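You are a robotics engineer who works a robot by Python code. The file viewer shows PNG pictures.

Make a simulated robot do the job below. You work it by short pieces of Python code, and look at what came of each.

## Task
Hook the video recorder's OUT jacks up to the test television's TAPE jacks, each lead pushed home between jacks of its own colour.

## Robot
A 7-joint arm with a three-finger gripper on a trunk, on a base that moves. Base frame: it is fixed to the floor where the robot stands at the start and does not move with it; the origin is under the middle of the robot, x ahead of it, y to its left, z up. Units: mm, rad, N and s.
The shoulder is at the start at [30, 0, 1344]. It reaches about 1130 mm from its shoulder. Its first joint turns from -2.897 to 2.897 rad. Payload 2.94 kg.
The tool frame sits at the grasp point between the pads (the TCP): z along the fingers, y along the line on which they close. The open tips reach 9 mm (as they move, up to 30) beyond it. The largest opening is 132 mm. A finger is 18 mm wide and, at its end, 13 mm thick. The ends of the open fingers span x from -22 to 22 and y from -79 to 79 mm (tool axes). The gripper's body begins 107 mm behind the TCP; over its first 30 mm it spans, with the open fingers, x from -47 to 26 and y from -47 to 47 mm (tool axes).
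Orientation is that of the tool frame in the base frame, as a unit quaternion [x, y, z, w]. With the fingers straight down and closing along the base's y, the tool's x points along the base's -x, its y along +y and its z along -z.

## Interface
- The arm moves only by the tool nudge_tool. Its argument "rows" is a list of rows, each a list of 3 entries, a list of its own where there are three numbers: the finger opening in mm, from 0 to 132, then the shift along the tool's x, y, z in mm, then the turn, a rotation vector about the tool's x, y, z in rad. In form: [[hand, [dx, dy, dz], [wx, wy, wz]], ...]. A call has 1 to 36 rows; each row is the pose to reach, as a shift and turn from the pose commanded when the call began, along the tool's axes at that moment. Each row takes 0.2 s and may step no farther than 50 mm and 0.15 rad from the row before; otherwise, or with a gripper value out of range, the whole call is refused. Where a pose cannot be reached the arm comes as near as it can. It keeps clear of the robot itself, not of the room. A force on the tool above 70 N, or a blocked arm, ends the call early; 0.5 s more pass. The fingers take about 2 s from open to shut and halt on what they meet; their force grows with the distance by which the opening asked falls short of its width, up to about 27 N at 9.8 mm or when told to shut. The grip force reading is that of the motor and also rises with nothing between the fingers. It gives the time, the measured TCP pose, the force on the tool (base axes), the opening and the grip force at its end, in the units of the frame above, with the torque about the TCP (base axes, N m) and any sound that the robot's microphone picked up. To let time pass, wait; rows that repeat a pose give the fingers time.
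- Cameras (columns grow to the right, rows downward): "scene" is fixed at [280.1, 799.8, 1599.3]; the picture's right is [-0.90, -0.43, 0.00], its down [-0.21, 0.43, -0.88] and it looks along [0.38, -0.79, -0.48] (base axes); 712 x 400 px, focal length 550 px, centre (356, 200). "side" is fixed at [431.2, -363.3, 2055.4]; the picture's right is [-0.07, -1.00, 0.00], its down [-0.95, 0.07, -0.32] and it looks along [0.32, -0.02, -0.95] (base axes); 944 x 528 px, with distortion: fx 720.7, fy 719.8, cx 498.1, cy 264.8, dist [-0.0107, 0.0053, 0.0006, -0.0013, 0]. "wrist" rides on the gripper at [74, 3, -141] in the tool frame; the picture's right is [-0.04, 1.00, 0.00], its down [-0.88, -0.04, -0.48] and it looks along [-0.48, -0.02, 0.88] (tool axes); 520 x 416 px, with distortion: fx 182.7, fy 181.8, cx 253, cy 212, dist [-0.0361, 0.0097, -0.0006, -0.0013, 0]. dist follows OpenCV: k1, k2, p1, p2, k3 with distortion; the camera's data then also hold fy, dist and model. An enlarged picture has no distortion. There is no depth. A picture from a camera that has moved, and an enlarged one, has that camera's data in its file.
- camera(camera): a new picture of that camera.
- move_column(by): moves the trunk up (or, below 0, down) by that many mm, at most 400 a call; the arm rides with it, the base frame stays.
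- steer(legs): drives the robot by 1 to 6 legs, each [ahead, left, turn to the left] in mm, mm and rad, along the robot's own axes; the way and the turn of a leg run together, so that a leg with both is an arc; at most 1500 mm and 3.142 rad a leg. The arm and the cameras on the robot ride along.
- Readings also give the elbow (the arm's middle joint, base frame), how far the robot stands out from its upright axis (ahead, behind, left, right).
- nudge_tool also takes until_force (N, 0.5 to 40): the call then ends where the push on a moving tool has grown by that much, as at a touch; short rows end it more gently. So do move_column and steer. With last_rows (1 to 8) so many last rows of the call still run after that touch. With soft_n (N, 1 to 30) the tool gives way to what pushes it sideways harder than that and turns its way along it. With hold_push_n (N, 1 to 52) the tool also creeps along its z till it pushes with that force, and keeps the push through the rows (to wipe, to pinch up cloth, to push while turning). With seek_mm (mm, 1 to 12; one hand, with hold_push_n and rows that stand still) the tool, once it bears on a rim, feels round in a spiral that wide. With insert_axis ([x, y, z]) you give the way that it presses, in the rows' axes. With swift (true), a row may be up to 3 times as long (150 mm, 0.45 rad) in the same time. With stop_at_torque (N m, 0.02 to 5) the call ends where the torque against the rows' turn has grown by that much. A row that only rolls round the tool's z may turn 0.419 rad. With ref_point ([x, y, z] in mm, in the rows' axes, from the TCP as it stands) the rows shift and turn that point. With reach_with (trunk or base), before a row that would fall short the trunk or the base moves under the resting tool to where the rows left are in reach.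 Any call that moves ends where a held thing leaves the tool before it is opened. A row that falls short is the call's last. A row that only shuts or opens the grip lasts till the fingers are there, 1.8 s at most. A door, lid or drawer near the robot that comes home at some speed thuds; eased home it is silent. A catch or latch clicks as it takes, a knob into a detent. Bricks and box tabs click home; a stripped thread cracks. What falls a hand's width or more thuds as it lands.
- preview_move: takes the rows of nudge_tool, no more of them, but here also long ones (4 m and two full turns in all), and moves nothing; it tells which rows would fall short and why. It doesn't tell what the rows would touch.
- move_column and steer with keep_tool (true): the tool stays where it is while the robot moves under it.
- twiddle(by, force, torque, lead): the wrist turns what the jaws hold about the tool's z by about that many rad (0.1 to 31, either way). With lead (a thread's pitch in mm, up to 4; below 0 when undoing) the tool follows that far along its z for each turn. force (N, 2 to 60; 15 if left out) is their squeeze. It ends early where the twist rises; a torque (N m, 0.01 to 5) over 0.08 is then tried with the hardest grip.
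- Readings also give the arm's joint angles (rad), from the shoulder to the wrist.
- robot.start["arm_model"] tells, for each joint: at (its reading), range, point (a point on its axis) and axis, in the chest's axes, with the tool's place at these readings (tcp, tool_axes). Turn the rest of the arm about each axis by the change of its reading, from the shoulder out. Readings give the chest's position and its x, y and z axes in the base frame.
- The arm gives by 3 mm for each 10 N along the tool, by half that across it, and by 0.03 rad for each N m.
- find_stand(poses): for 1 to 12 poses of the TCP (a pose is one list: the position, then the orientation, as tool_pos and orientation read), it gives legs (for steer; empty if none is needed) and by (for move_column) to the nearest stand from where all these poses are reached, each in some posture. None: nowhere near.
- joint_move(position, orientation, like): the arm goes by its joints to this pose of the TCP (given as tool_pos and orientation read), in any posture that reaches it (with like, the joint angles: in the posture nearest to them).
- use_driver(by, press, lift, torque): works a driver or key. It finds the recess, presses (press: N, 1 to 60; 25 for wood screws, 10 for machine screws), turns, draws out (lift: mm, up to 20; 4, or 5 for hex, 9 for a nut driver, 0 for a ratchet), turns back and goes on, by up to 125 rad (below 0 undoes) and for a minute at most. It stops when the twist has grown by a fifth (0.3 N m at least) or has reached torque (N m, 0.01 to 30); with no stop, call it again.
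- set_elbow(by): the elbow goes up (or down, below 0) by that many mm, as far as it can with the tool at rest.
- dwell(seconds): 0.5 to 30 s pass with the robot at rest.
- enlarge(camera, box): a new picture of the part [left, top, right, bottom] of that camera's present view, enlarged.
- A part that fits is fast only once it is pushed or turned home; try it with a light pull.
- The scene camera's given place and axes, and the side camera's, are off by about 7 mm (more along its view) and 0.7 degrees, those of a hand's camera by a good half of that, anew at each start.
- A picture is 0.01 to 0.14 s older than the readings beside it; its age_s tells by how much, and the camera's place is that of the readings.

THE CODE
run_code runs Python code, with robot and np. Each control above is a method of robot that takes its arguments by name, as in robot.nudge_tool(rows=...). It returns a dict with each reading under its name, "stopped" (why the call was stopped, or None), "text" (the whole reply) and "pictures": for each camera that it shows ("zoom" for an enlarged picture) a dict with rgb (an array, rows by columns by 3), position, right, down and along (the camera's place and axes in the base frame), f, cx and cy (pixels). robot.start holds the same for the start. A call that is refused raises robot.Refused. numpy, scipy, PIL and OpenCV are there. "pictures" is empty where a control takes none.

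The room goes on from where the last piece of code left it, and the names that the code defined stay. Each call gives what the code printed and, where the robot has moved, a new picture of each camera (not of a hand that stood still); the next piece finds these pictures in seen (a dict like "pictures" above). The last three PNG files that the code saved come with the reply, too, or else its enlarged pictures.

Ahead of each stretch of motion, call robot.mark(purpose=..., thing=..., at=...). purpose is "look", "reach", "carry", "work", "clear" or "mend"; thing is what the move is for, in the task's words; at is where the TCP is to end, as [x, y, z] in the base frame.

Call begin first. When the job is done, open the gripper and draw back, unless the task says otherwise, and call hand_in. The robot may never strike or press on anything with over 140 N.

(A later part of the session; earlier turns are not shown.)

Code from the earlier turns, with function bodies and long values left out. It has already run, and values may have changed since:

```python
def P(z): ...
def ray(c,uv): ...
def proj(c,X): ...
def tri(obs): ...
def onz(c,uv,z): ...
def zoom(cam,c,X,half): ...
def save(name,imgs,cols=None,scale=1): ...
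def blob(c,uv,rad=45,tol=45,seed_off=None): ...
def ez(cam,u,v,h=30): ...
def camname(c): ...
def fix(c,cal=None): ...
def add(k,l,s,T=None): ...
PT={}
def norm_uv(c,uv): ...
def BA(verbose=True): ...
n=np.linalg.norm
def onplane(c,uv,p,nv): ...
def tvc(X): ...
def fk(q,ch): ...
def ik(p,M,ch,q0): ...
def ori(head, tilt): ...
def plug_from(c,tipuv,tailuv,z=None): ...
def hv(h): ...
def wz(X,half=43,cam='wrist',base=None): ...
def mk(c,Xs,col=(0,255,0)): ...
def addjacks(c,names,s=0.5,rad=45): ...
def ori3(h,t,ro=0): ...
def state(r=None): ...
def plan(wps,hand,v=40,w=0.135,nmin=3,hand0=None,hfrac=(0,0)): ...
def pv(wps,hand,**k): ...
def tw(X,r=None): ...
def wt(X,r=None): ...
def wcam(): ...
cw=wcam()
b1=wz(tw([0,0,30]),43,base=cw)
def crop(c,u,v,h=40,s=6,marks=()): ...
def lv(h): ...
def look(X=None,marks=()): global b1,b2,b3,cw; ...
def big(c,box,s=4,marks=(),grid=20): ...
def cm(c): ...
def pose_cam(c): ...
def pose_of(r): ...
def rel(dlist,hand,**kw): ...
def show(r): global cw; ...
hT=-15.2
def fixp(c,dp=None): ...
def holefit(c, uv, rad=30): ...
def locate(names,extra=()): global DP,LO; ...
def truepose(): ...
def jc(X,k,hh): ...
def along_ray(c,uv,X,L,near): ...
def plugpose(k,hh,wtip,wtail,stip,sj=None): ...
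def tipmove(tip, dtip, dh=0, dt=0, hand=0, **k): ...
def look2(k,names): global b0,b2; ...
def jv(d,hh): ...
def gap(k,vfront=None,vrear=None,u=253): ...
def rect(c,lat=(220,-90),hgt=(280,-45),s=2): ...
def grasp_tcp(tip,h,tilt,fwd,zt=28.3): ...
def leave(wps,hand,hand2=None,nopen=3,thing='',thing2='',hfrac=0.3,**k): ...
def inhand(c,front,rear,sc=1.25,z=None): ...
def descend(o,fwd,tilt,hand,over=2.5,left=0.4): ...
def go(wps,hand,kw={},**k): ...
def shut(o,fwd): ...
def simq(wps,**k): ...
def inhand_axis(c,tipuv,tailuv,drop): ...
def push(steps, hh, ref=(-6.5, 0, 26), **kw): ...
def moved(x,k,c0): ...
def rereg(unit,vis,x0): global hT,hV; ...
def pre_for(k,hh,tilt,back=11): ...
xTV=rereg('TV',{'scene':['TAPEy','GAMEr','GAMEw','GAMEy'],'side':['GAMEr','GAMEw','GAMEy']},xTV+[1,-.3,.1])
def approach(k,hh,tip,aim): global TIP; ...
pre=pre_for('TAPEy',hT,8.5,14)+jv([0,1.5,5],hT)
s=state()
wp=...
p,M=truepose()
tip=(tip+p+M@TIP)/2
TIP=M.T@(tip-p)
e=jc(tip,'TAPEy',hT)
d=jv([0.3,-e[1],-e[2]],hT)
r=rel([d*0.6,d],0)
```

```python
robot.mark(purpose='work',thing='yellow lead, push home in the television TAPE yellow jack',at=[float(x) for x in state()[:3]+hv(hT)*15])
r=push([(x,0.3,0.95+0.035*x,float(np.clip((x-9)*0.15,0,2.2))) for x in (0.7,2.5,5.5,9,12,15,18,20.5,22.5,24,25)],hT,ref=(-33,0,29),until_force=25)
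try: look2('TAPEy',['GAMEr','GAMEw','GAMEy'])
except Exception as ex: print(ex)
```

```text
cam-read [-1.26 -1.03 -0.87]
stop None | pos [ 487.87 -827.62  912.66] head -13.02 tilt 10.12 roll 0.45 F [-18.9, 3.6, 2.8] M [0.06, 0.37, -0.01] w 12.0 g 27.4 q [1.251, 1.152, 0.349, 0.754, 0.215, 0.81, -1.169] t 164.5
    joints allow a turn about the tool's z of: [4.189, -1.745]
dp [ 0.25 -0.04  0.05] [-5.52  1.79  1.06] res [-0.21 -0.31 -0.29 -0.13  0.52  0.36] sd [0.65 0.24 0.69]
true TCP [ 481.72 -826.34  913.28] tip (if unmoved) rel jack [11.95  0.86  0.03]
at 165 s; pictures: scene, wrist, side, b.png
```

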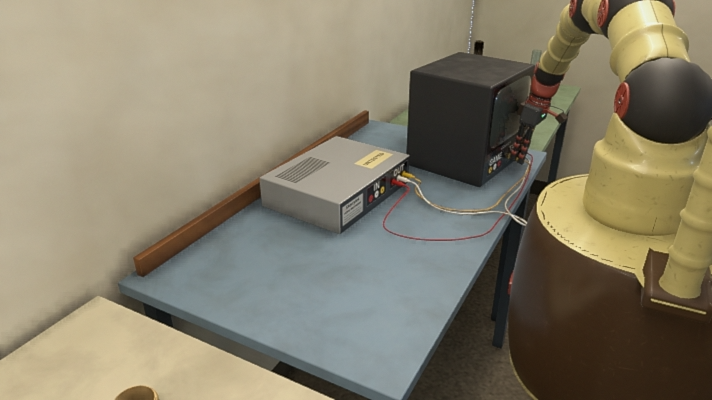

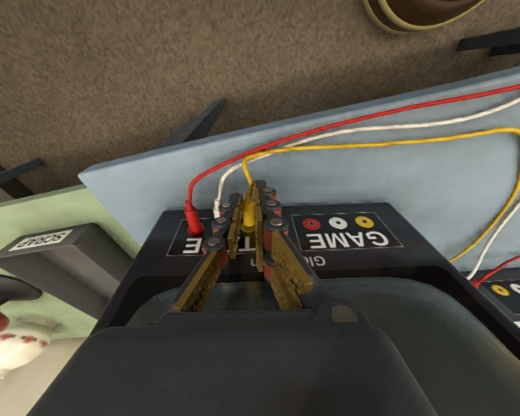

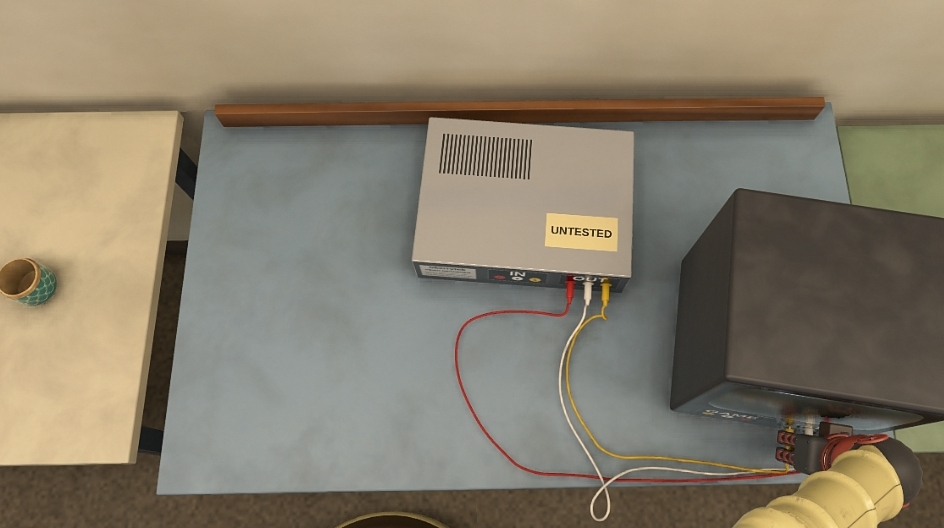

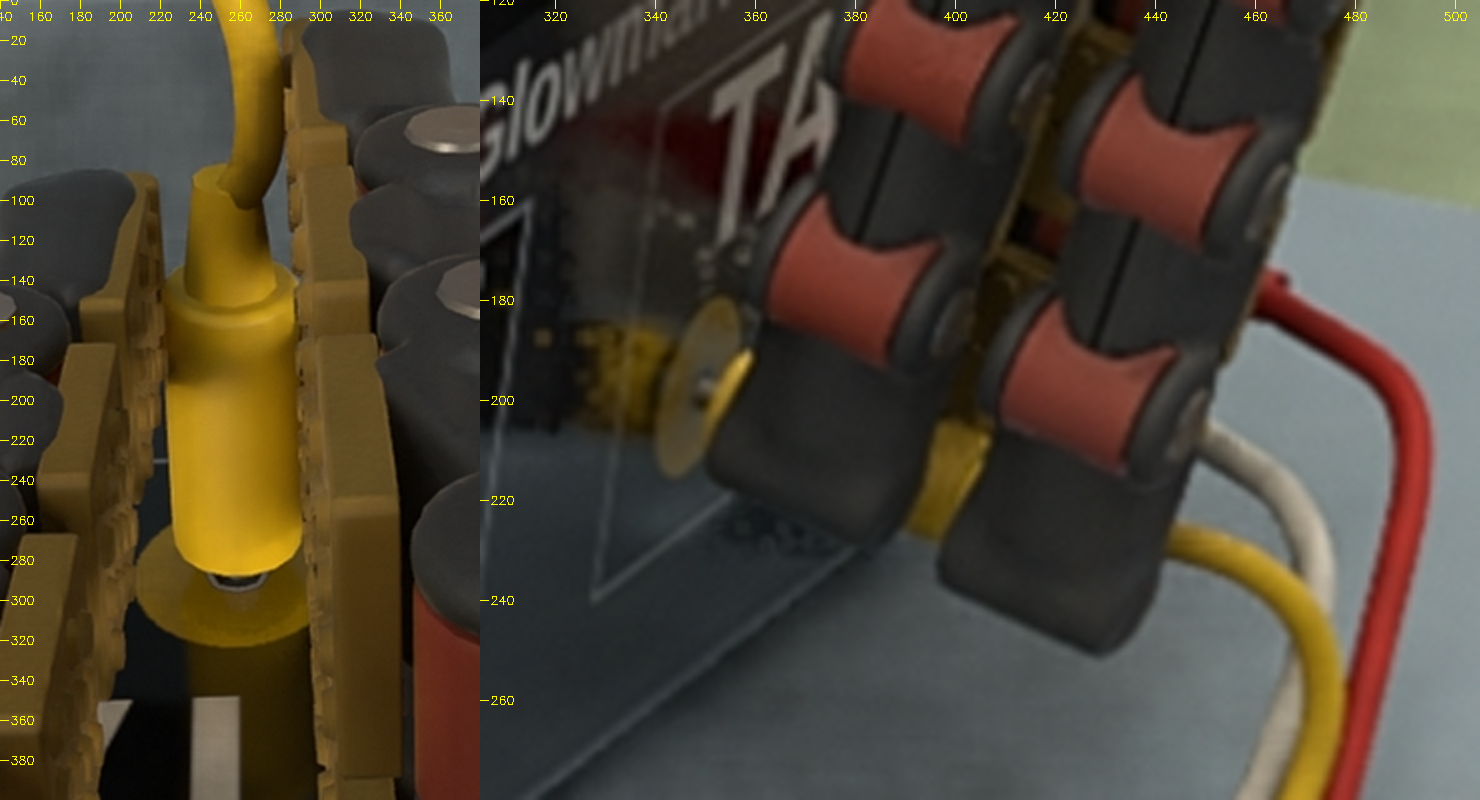

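```python
xTV=rereg('TV',{'scene':['GAMEr','GAMEw','GAMEy'],'side':['GAMEr','GAMEw','GAMEy']},xTV+[4,-1,.3])
look2('TAPEy',['GAMEr','GAMEw','GAMEy']); gap('TAPEy',288,160,259)
robot.mark(purpose='mend',thing='yellow lead, grip the plug square',at=[float(x) for x in state()[:3]+[0,0,-6]])
r=rel([jv([-4.5,0,0.3],hT),jv([-8.3,0,0.5],hT),jv([-8.3,0,0.5],hT)],[0,17,17])
look2('TAPEy',['GAMEr','GAMEw','GAMEy'])
```

```text
shift [13.3  -7.33  1.95] res [-0.25 -0.09 -0.2  -0.25 -0.09 -0.34  0.74  0.2  -0.22  0.05 -0.47  0.1 ]
dp [ 0.06 -0.02  0.14] [-2.36  0.07  1.95] res [-0.13  0.06 -0.24  0.09  0.37 -0.17] sd [0.65 0.24 0.69]
true TCP [ 484.88 -828.06  914.17] tip (if unmoved) rel jack [10.83  0.5   0.94]
front [-4.94  0.36  5.9 ]
rear [-33.06   1.7    5.9 ]
cam-read [-0.13 -1.3   2.88]
stop None | pos [ 486.43 -828.65  914.44] head -13.04 tilt 10.84 roll 0.32 F [0.2, -0.4, 0.3] M [0.02, -0.02, -0.01] w 17.0 g 0.1 q [1.26, 1.127, 0.365, 0.775, 0.236, 0.792, -1.194] t 166.5
    joints allow a turn about the tool's z of: [4.189, -1.745]
dp [ 0.1  -0.    0.02] [-2.46  1.92 -0.5 ] res [ 0.09 -0.2  -0.31 -0.02  0.26  0.16] sd [0.66 0.24 0.69]
true TCP [ 483.91 -827.38  915.38] tip (if unmoved) rel jack [9.99 0.88 2.72]
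at 166 s; pictures: scene, wrist, side, c.png, b.png
```

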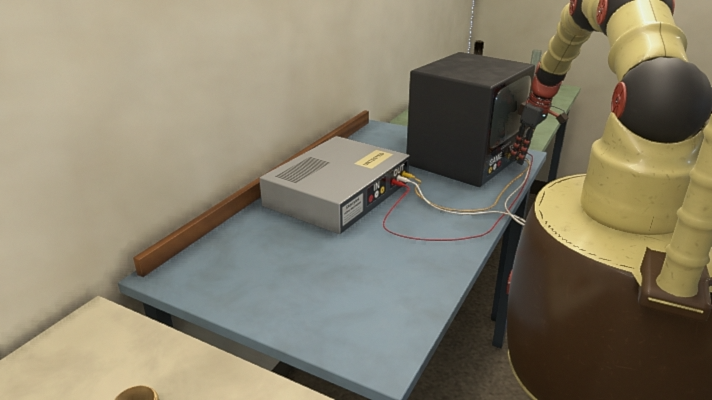

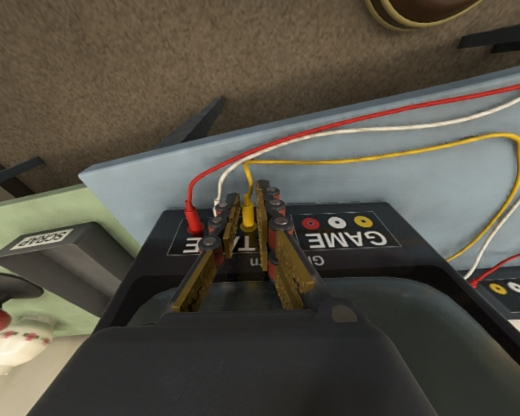

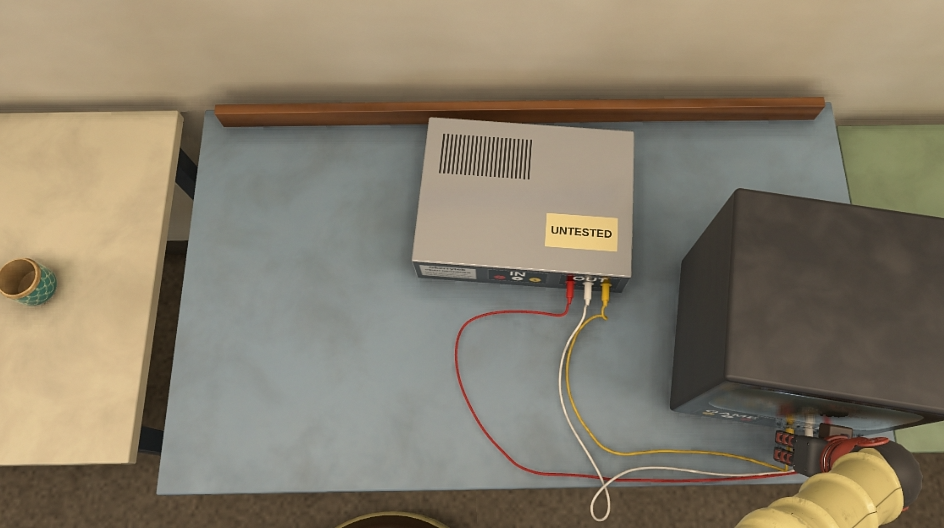

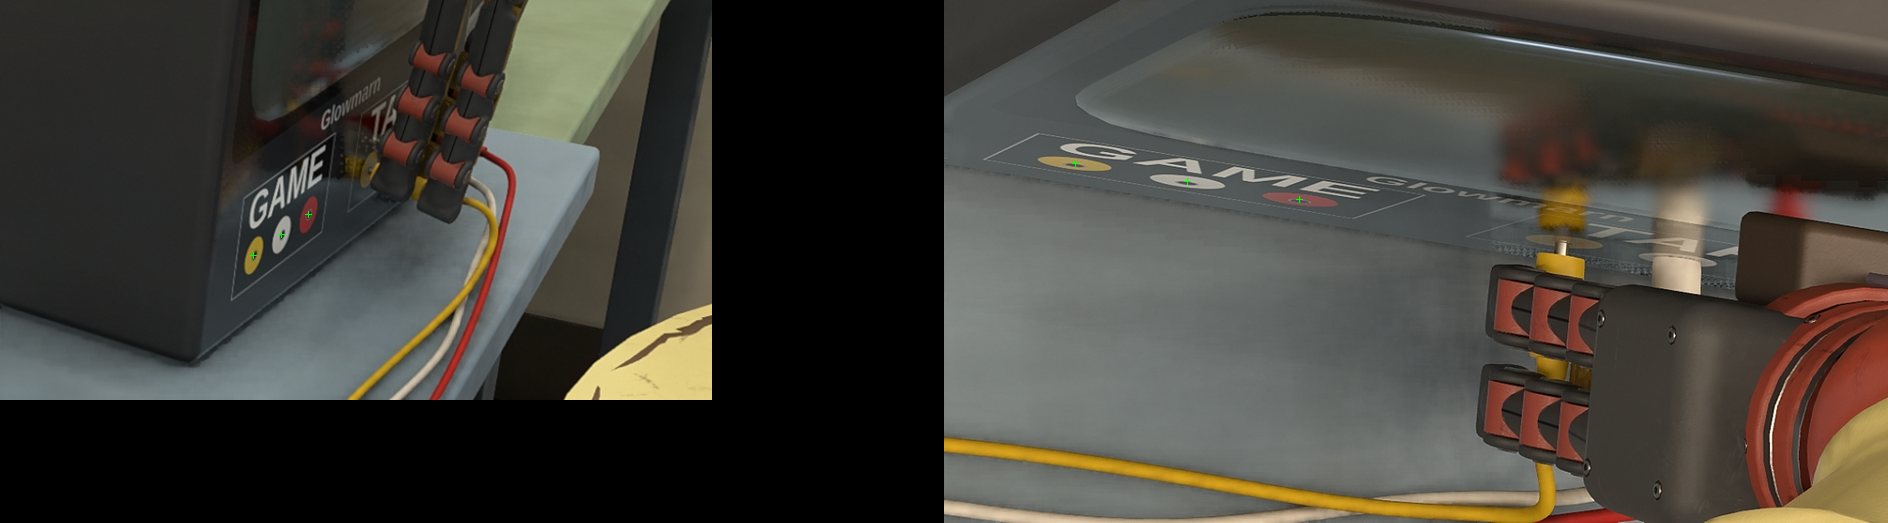

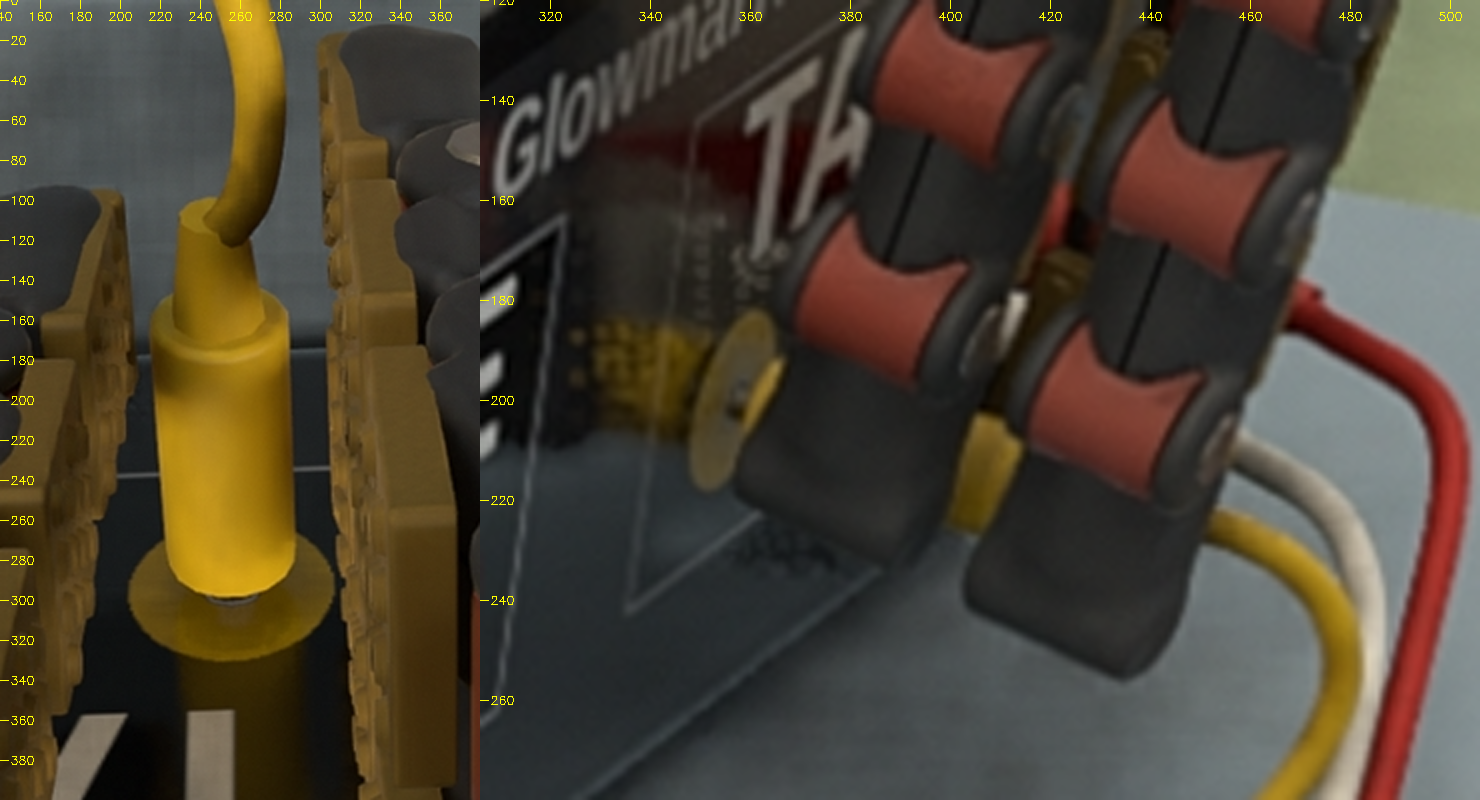

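```python
gap('TAPEy',299,183,255)
s=state(); p,M=truepose(); print(jc(p,'TAPEy',hT))
tgt=PT['TAPEy']+jv([-35.8,0,19],hT)
r=go([[*(s[:3]+tgt-p),hT+0.3,13,s[5]]],17,v=5)
look2('TAPEy',['GAMEr','GAMEw','GAMEy']); print(jc(truepose()[0],'TAPEy',hT))
```

```text
front [-3.95 -0.02  5.9 ]
rear [-30.24   1.31   5.9 ]
[-36.67   0.45  23.63]
cam-read [-1.87 -1.9   1.71]
stop None | pos [ 486.57 -828.55  908.85] head -13.04 tilt 12.83 roll 0.22 F [-0.8, 0.8, -0.6] M [-0.05, -0.01, -0.02] w 17.0 g 0.0 q [1.269, 1.126, 0.379, 0.777, 0.284, 0.764, -1.243] t 167.3
    joints allow a turn about the tool's z of: [4.189, -1.745]
dp [ 0.1  -0.03  0.08] [-2.04  0.67  1.9 ] res [-0.16  0.02 -0.1  -0.1   0.27  0.06] sd [0.68 0.24 0.66]
true TCP [ 483.59 -828.83  911.6 ] tip (if unmoved) rel jack [10.72 -0.66  0.59]
[-36.65  -1.03  19.85]
at 167 s; pictures: scene, wrist, side, b.png
```

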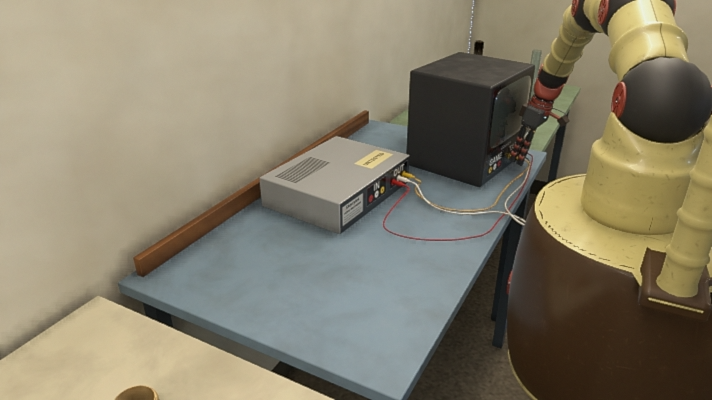

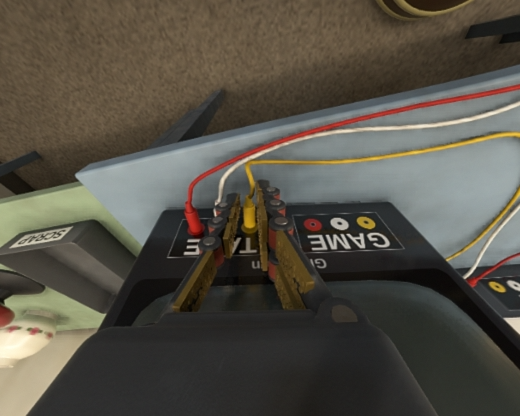

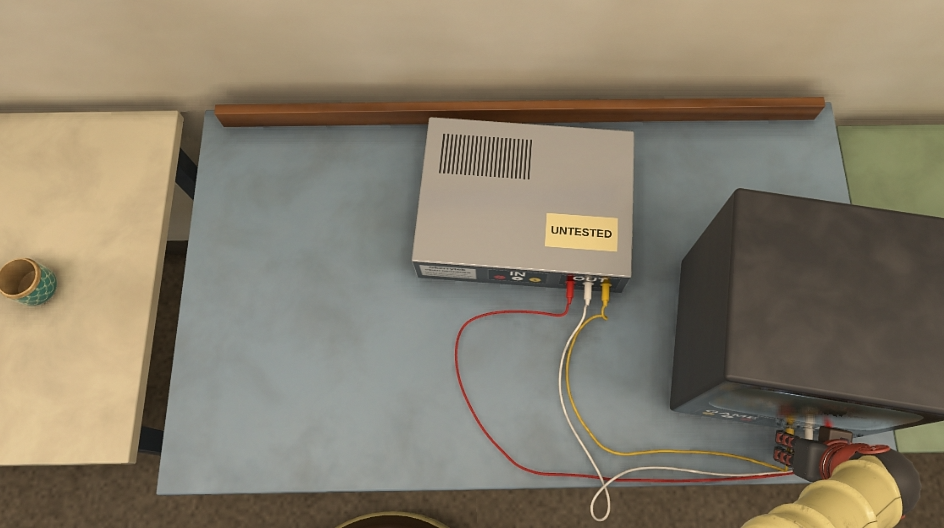

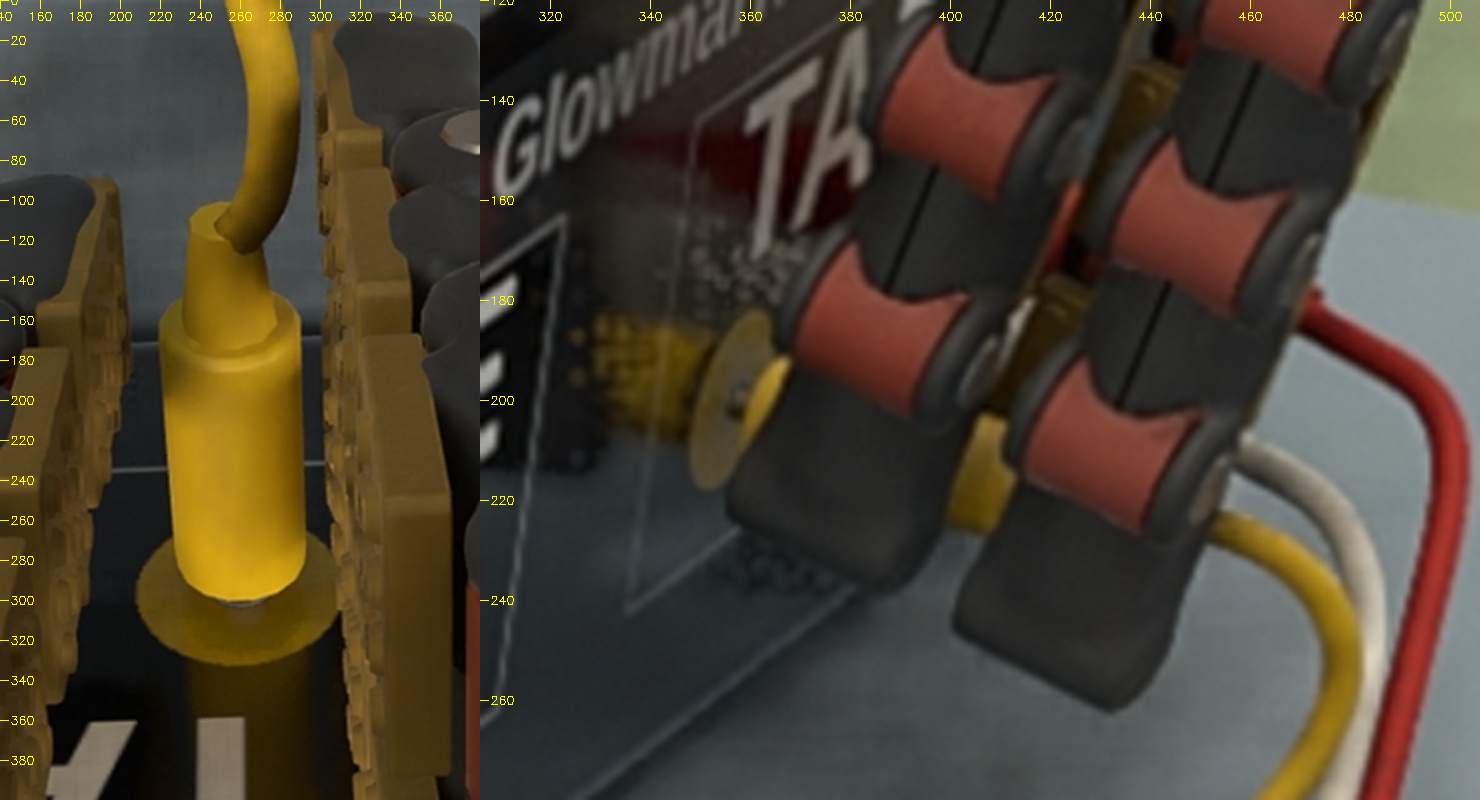

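```python
d=jv([1.5,0.3,0],hT)
r=rel([d,d,d],[17,0,0])
assert r['gripper_width']>11 and n(r['ft_force'])<4
robot.mark(purpose='work',thing='yellow lead, push home in the television TAPE yellow jack',at=[float(x) for x in state()[:3]+hv(hT)*4.5])
r=push([(3.5,0,0.1,0.2),(13.5,0,0.5,0.8)],hT)
xTV=rereg('TV',{'scene':['GAMEr','GAMEw','GAMEy'],'side':['GAMEr','GAMEw','GAMEy']},xTV+[.7,-.2,.1])
look2('TAPEy',['GAMEr','GAMEw','GAMEy'])
```

```text
cam-read [-0.54 -1.64  2.41]
stop None | pos [ 489.43 -829.02  909.4 ] head -12.93 tilt 12.80 roll 0.26 F [0.0, 1.8, 0.1] M [0.02, 0.02, 0.07] w 12.0 g 26.5 q [1.267, 1.129, 0.375, 0.775, 0.283, 0.768, -1.241] t 168.5
    mean force: [0.9, 1.19, 0.25]
    joints allow a turn about the tool's z of: [4.189, -1.745]
cam-read [-1.4   0.28  1.67]
stop None | pos [ 493.4  -829.66  908.54] head -12.65 tilt 13.45 roll 0.65 F [-16.4, 8.0, 2.3] M [0.14, 0.27, 0.19] w 12.0 g 27.0 q [1.264, 1.154, 0.361, 0.75, 0.293, 0.785, -1.244] t 169.3
    joints allow a turn about the tool's z of: [4.189, -1.745]
    heard: snap
shift [13.43 -7.38  1.93] res [-0.24  0.05 -0.14 -0.44 -0.15 -0.4   0.27  0.12 -0.07  0.13 -0.26  0.11]
dp [ 0.08 -0.01  0.09] [-2.78 -0.26  0.61] res [-0.08  0.01 -0.27 -0.09  0.33  0.05] sd [0.67 0.22 0.65]
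true TCP [ 489.92 -829.78  909.98] tip (if unmoved) rel jack [17.14  0.32 -0.54]
at 169 s; pictures: scene, wrist, side, c.png, b.png
```

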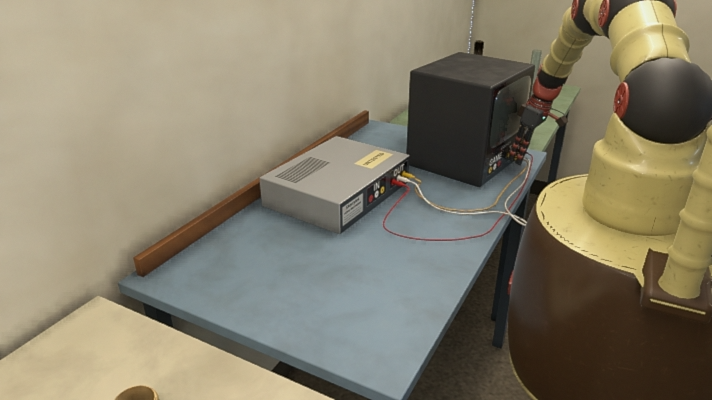

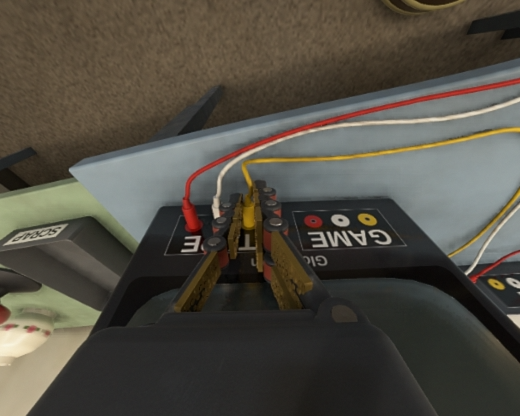

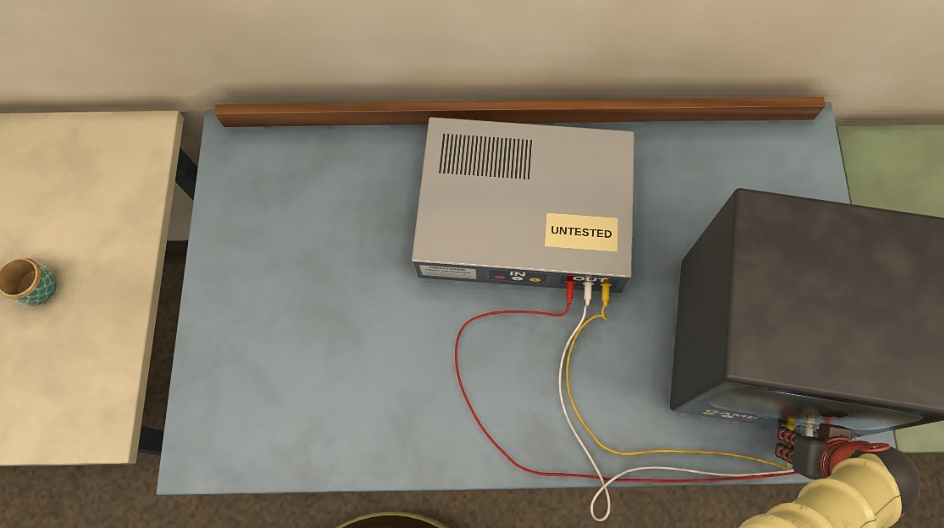

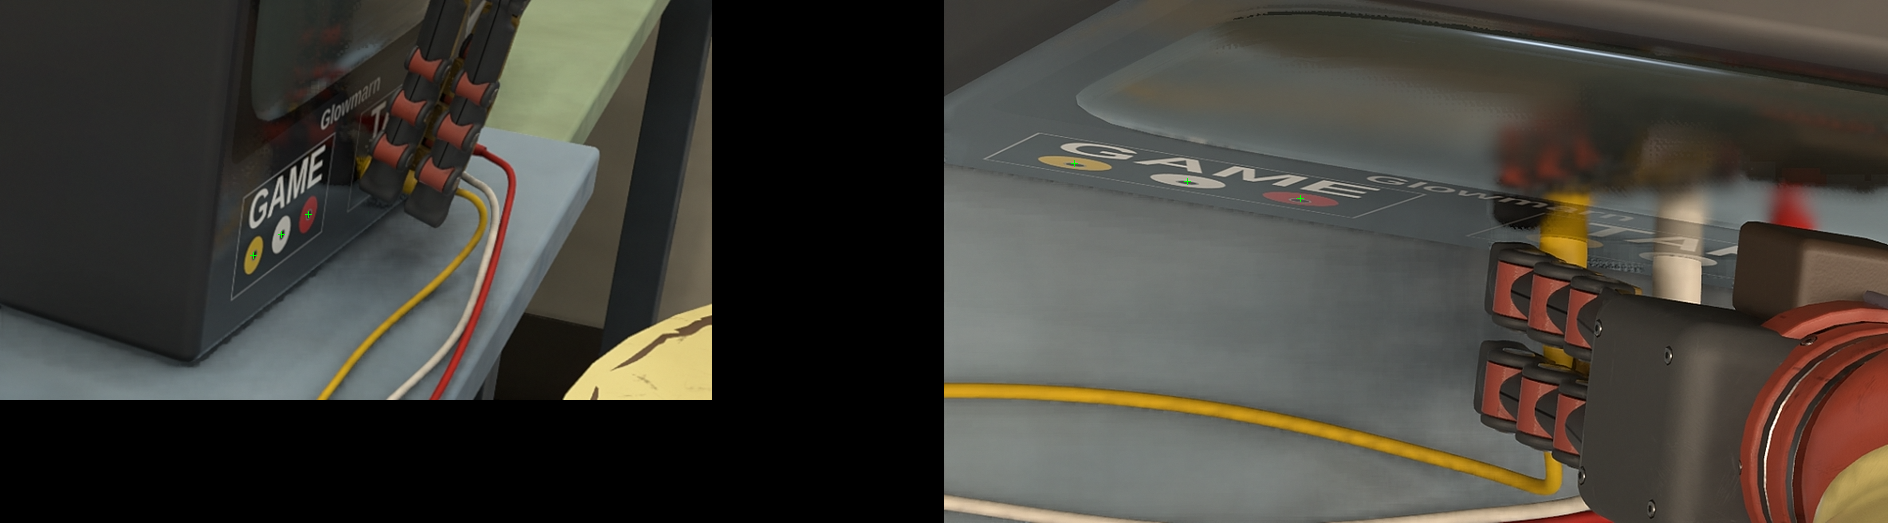

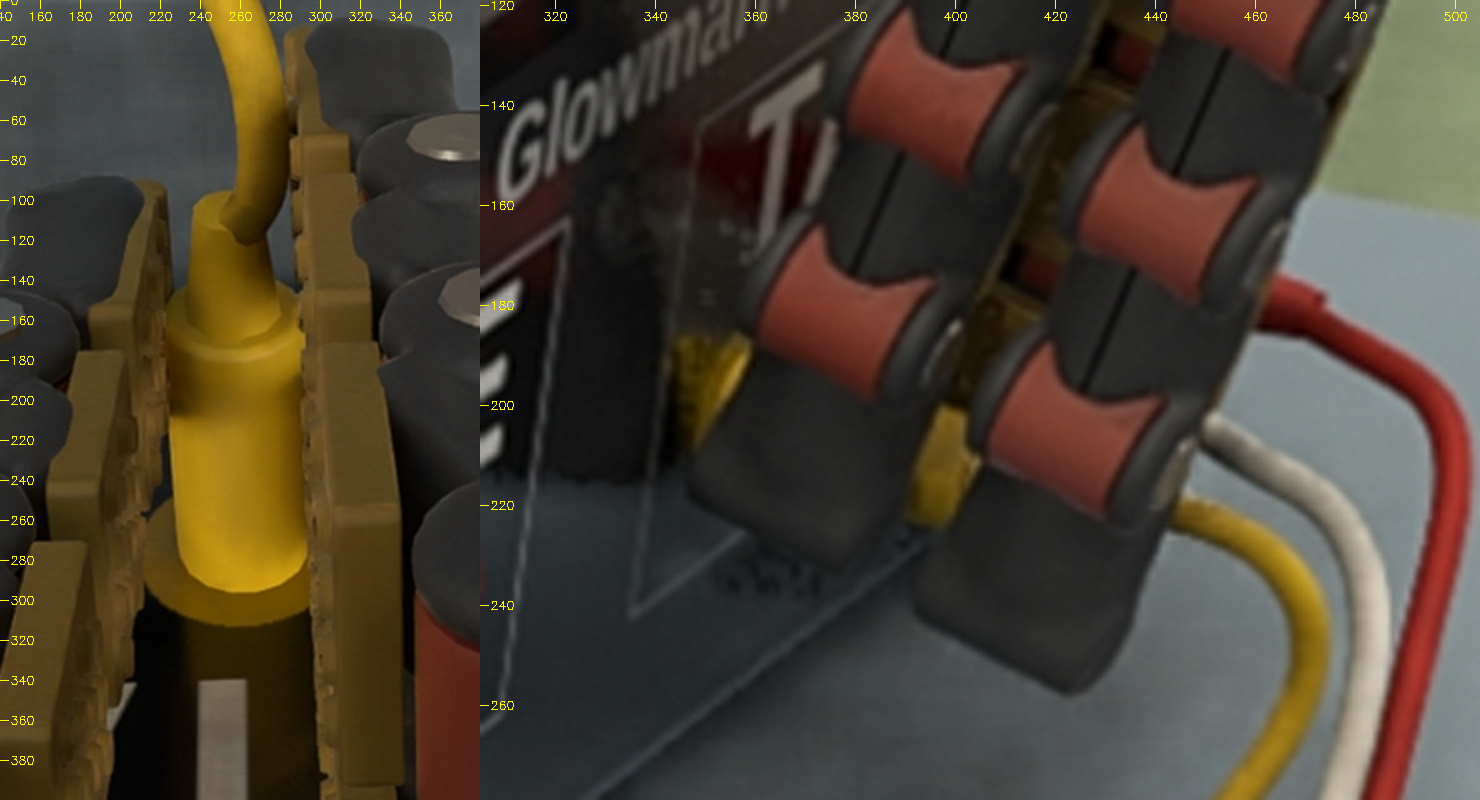

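```python
gap('TAPEy',296,180,262)
robot.mark(purpose='work',thing='yellow lead, light pull to check',at=[float(x) for x in state()[:3]])
p_before=truepose()[0]
r=rel([jv([-x,0.5,0],hT) for x in (4,8,10.2,10.9)],0)
look2('TAPEy',['GAMEr','GAMEw','GAMEy'])
pull=np.array(r['ft_force'])@hv(hT); mv=(truepose()[0]-p_before)@hv(hT); print('pull',pull,'moved',mv)
assert pull>1.0 and mv>-1.5
s=state()
wp=[[*(s[:3]+jv([-10,0,34],hT)),hT,13],[*(s[:3]+jv([-110,25,150],hT)),hT,5]]
r=leave(wp,17,70,thing='yellow lead, television end',hfrac=0.5,v=30)
f1=wz(PT['OUTw'],58,'scene'); f2=wz(PT['TAPEw'],58,'scene'); f3=wz(PT['OUTw'],78,'side'); f4=wz(PT['TAPEw'],78,'side')
save('c.png',[f3,f4,f1,f2],cols=2)
f5=wz(PT['TAPEw']-hv(hT)*15,60,base=cw); save('a.png',[f5],scale=1.6)
```

```text
front [-0.27  0.13  5.9 ]
rear [-26.89   1.25   5.9 ]
cam-read [-0.73 -2.15  1.05]
stop None | pos [ 493.74 -830.68  908.03] head -12.69 tilt 13.88 roll 0.26 F [3.1, -1.1, 0.0] M [0.02, 0.07, 0.04] w 12.0 g 27.0 q [1.269, 1.127, 0.38, 0.773, 0.311, 0.761, -1.265] t 170.4
    joints allow a turn about the tool's z of: [4.189, -1.745]
dp [ 0.1  -0.02  0.15] [-3.68  2.07  1.41] res [-0.14 -0.03 -0.19  0.03  0.36 -0.04] sd [0.67 0.22 0.65]
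true TCP [ 489.69 -829.68  909.96] tip (if unmoved) rel jack [17.06  0.28 -0.18]
pull 3.2697042054293095 moved -0.2408613854052
9 every row is in reach
opened 17.4 [-0.6, 0.1, 0.3] None
cam-read [-0.32 -0.91  1.55]
stop None | pos [ 389.34 -780.55 1061.08] head -13.47 tilt 4.88 roll -0.06 F [0.2, 1.1, 0.6] M [0.01, 0.01, -0.02] w 69.8 g 0.1 q [1.335, 0.709, 0.454, 1.103, 0.105, 0.836, -1.173] t 173.8
    joints allow a turn about the tool's z of: [4.189, -1.745]
at 174 s; pictures: scene, wrist, side, b.png, c.png, a.png
```

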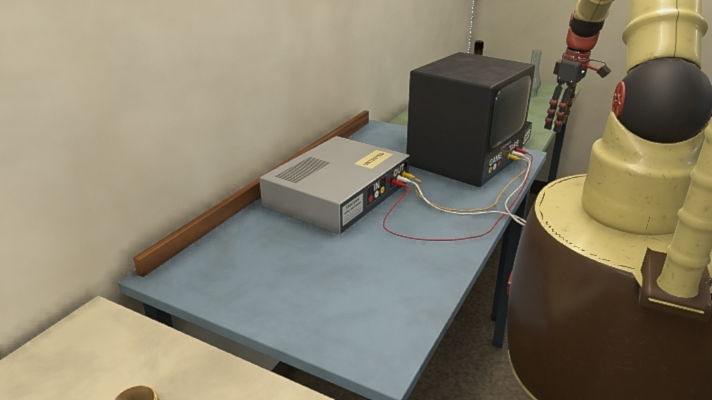

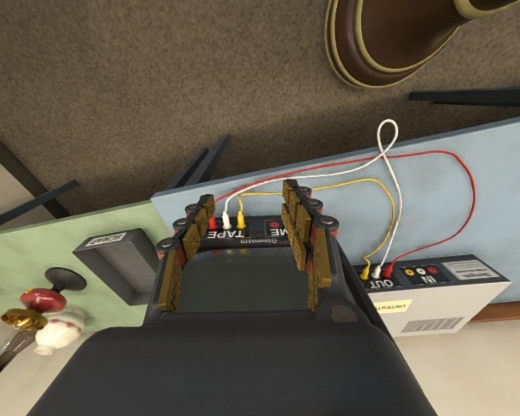

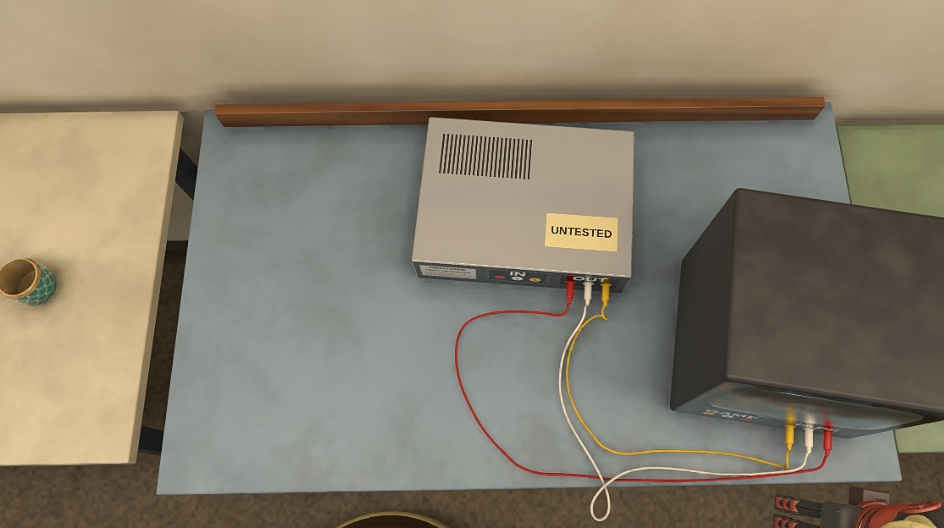

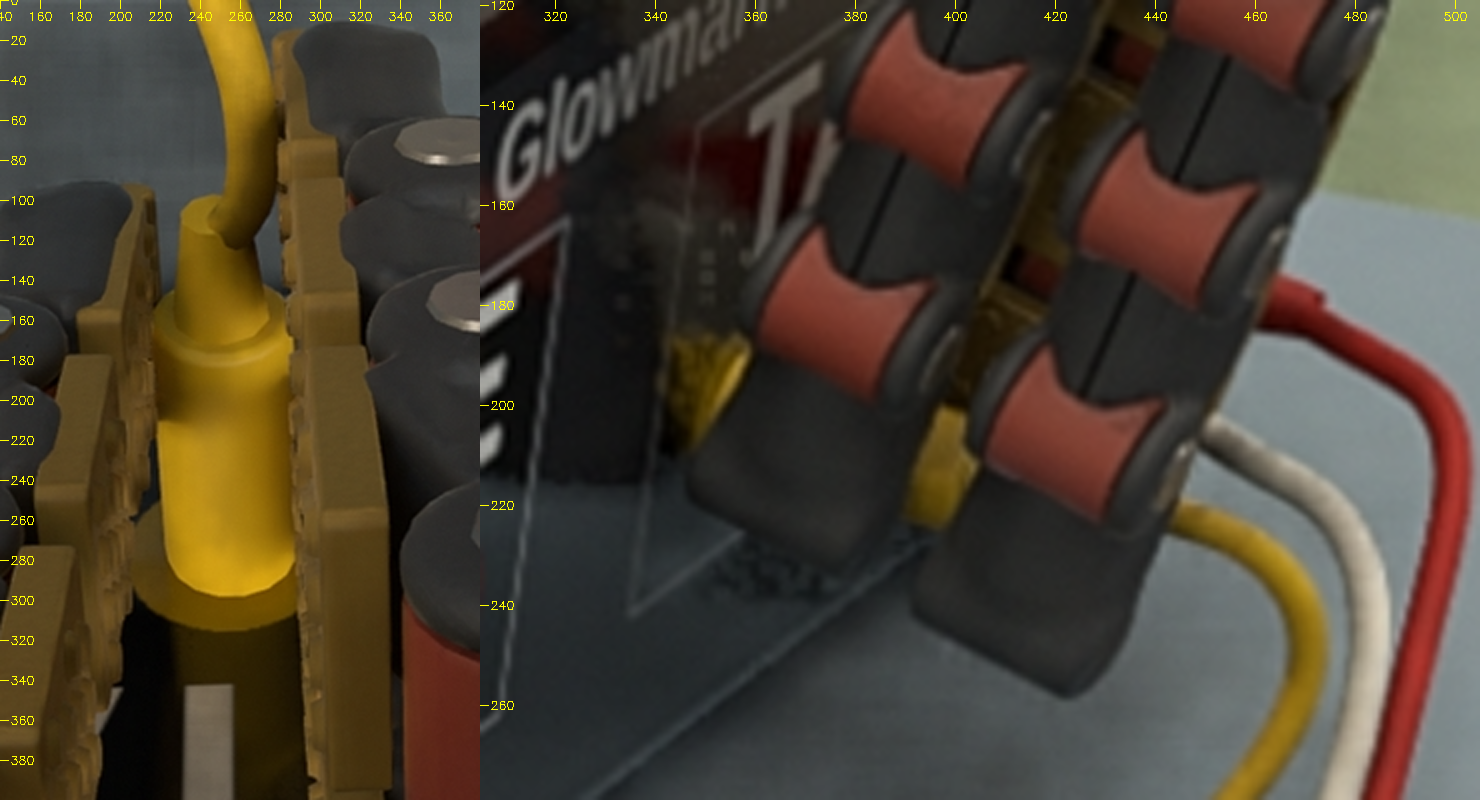

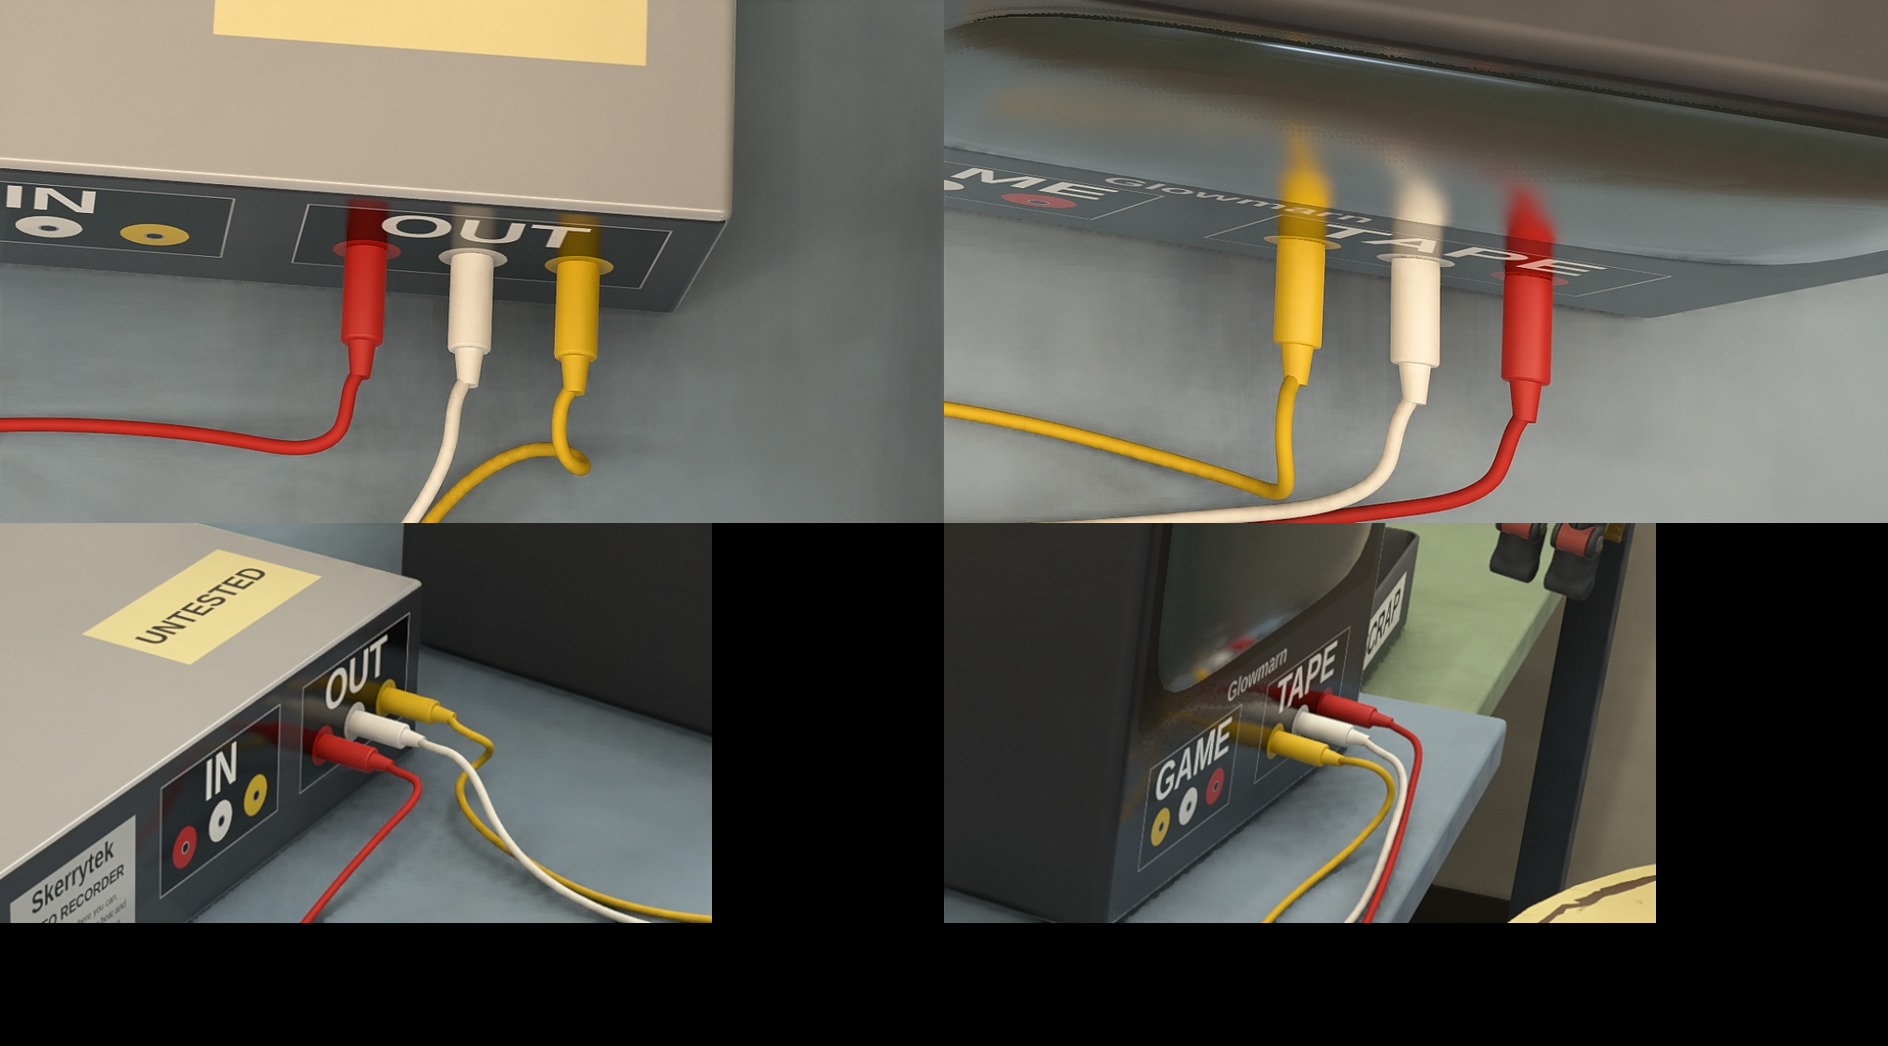

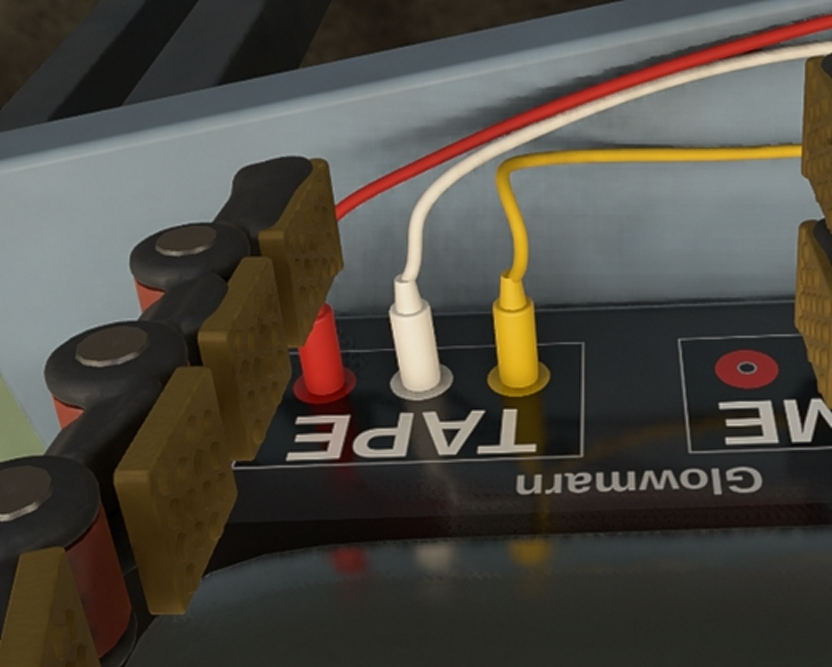

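Request:
hand_in()

```text
Handed in.
```

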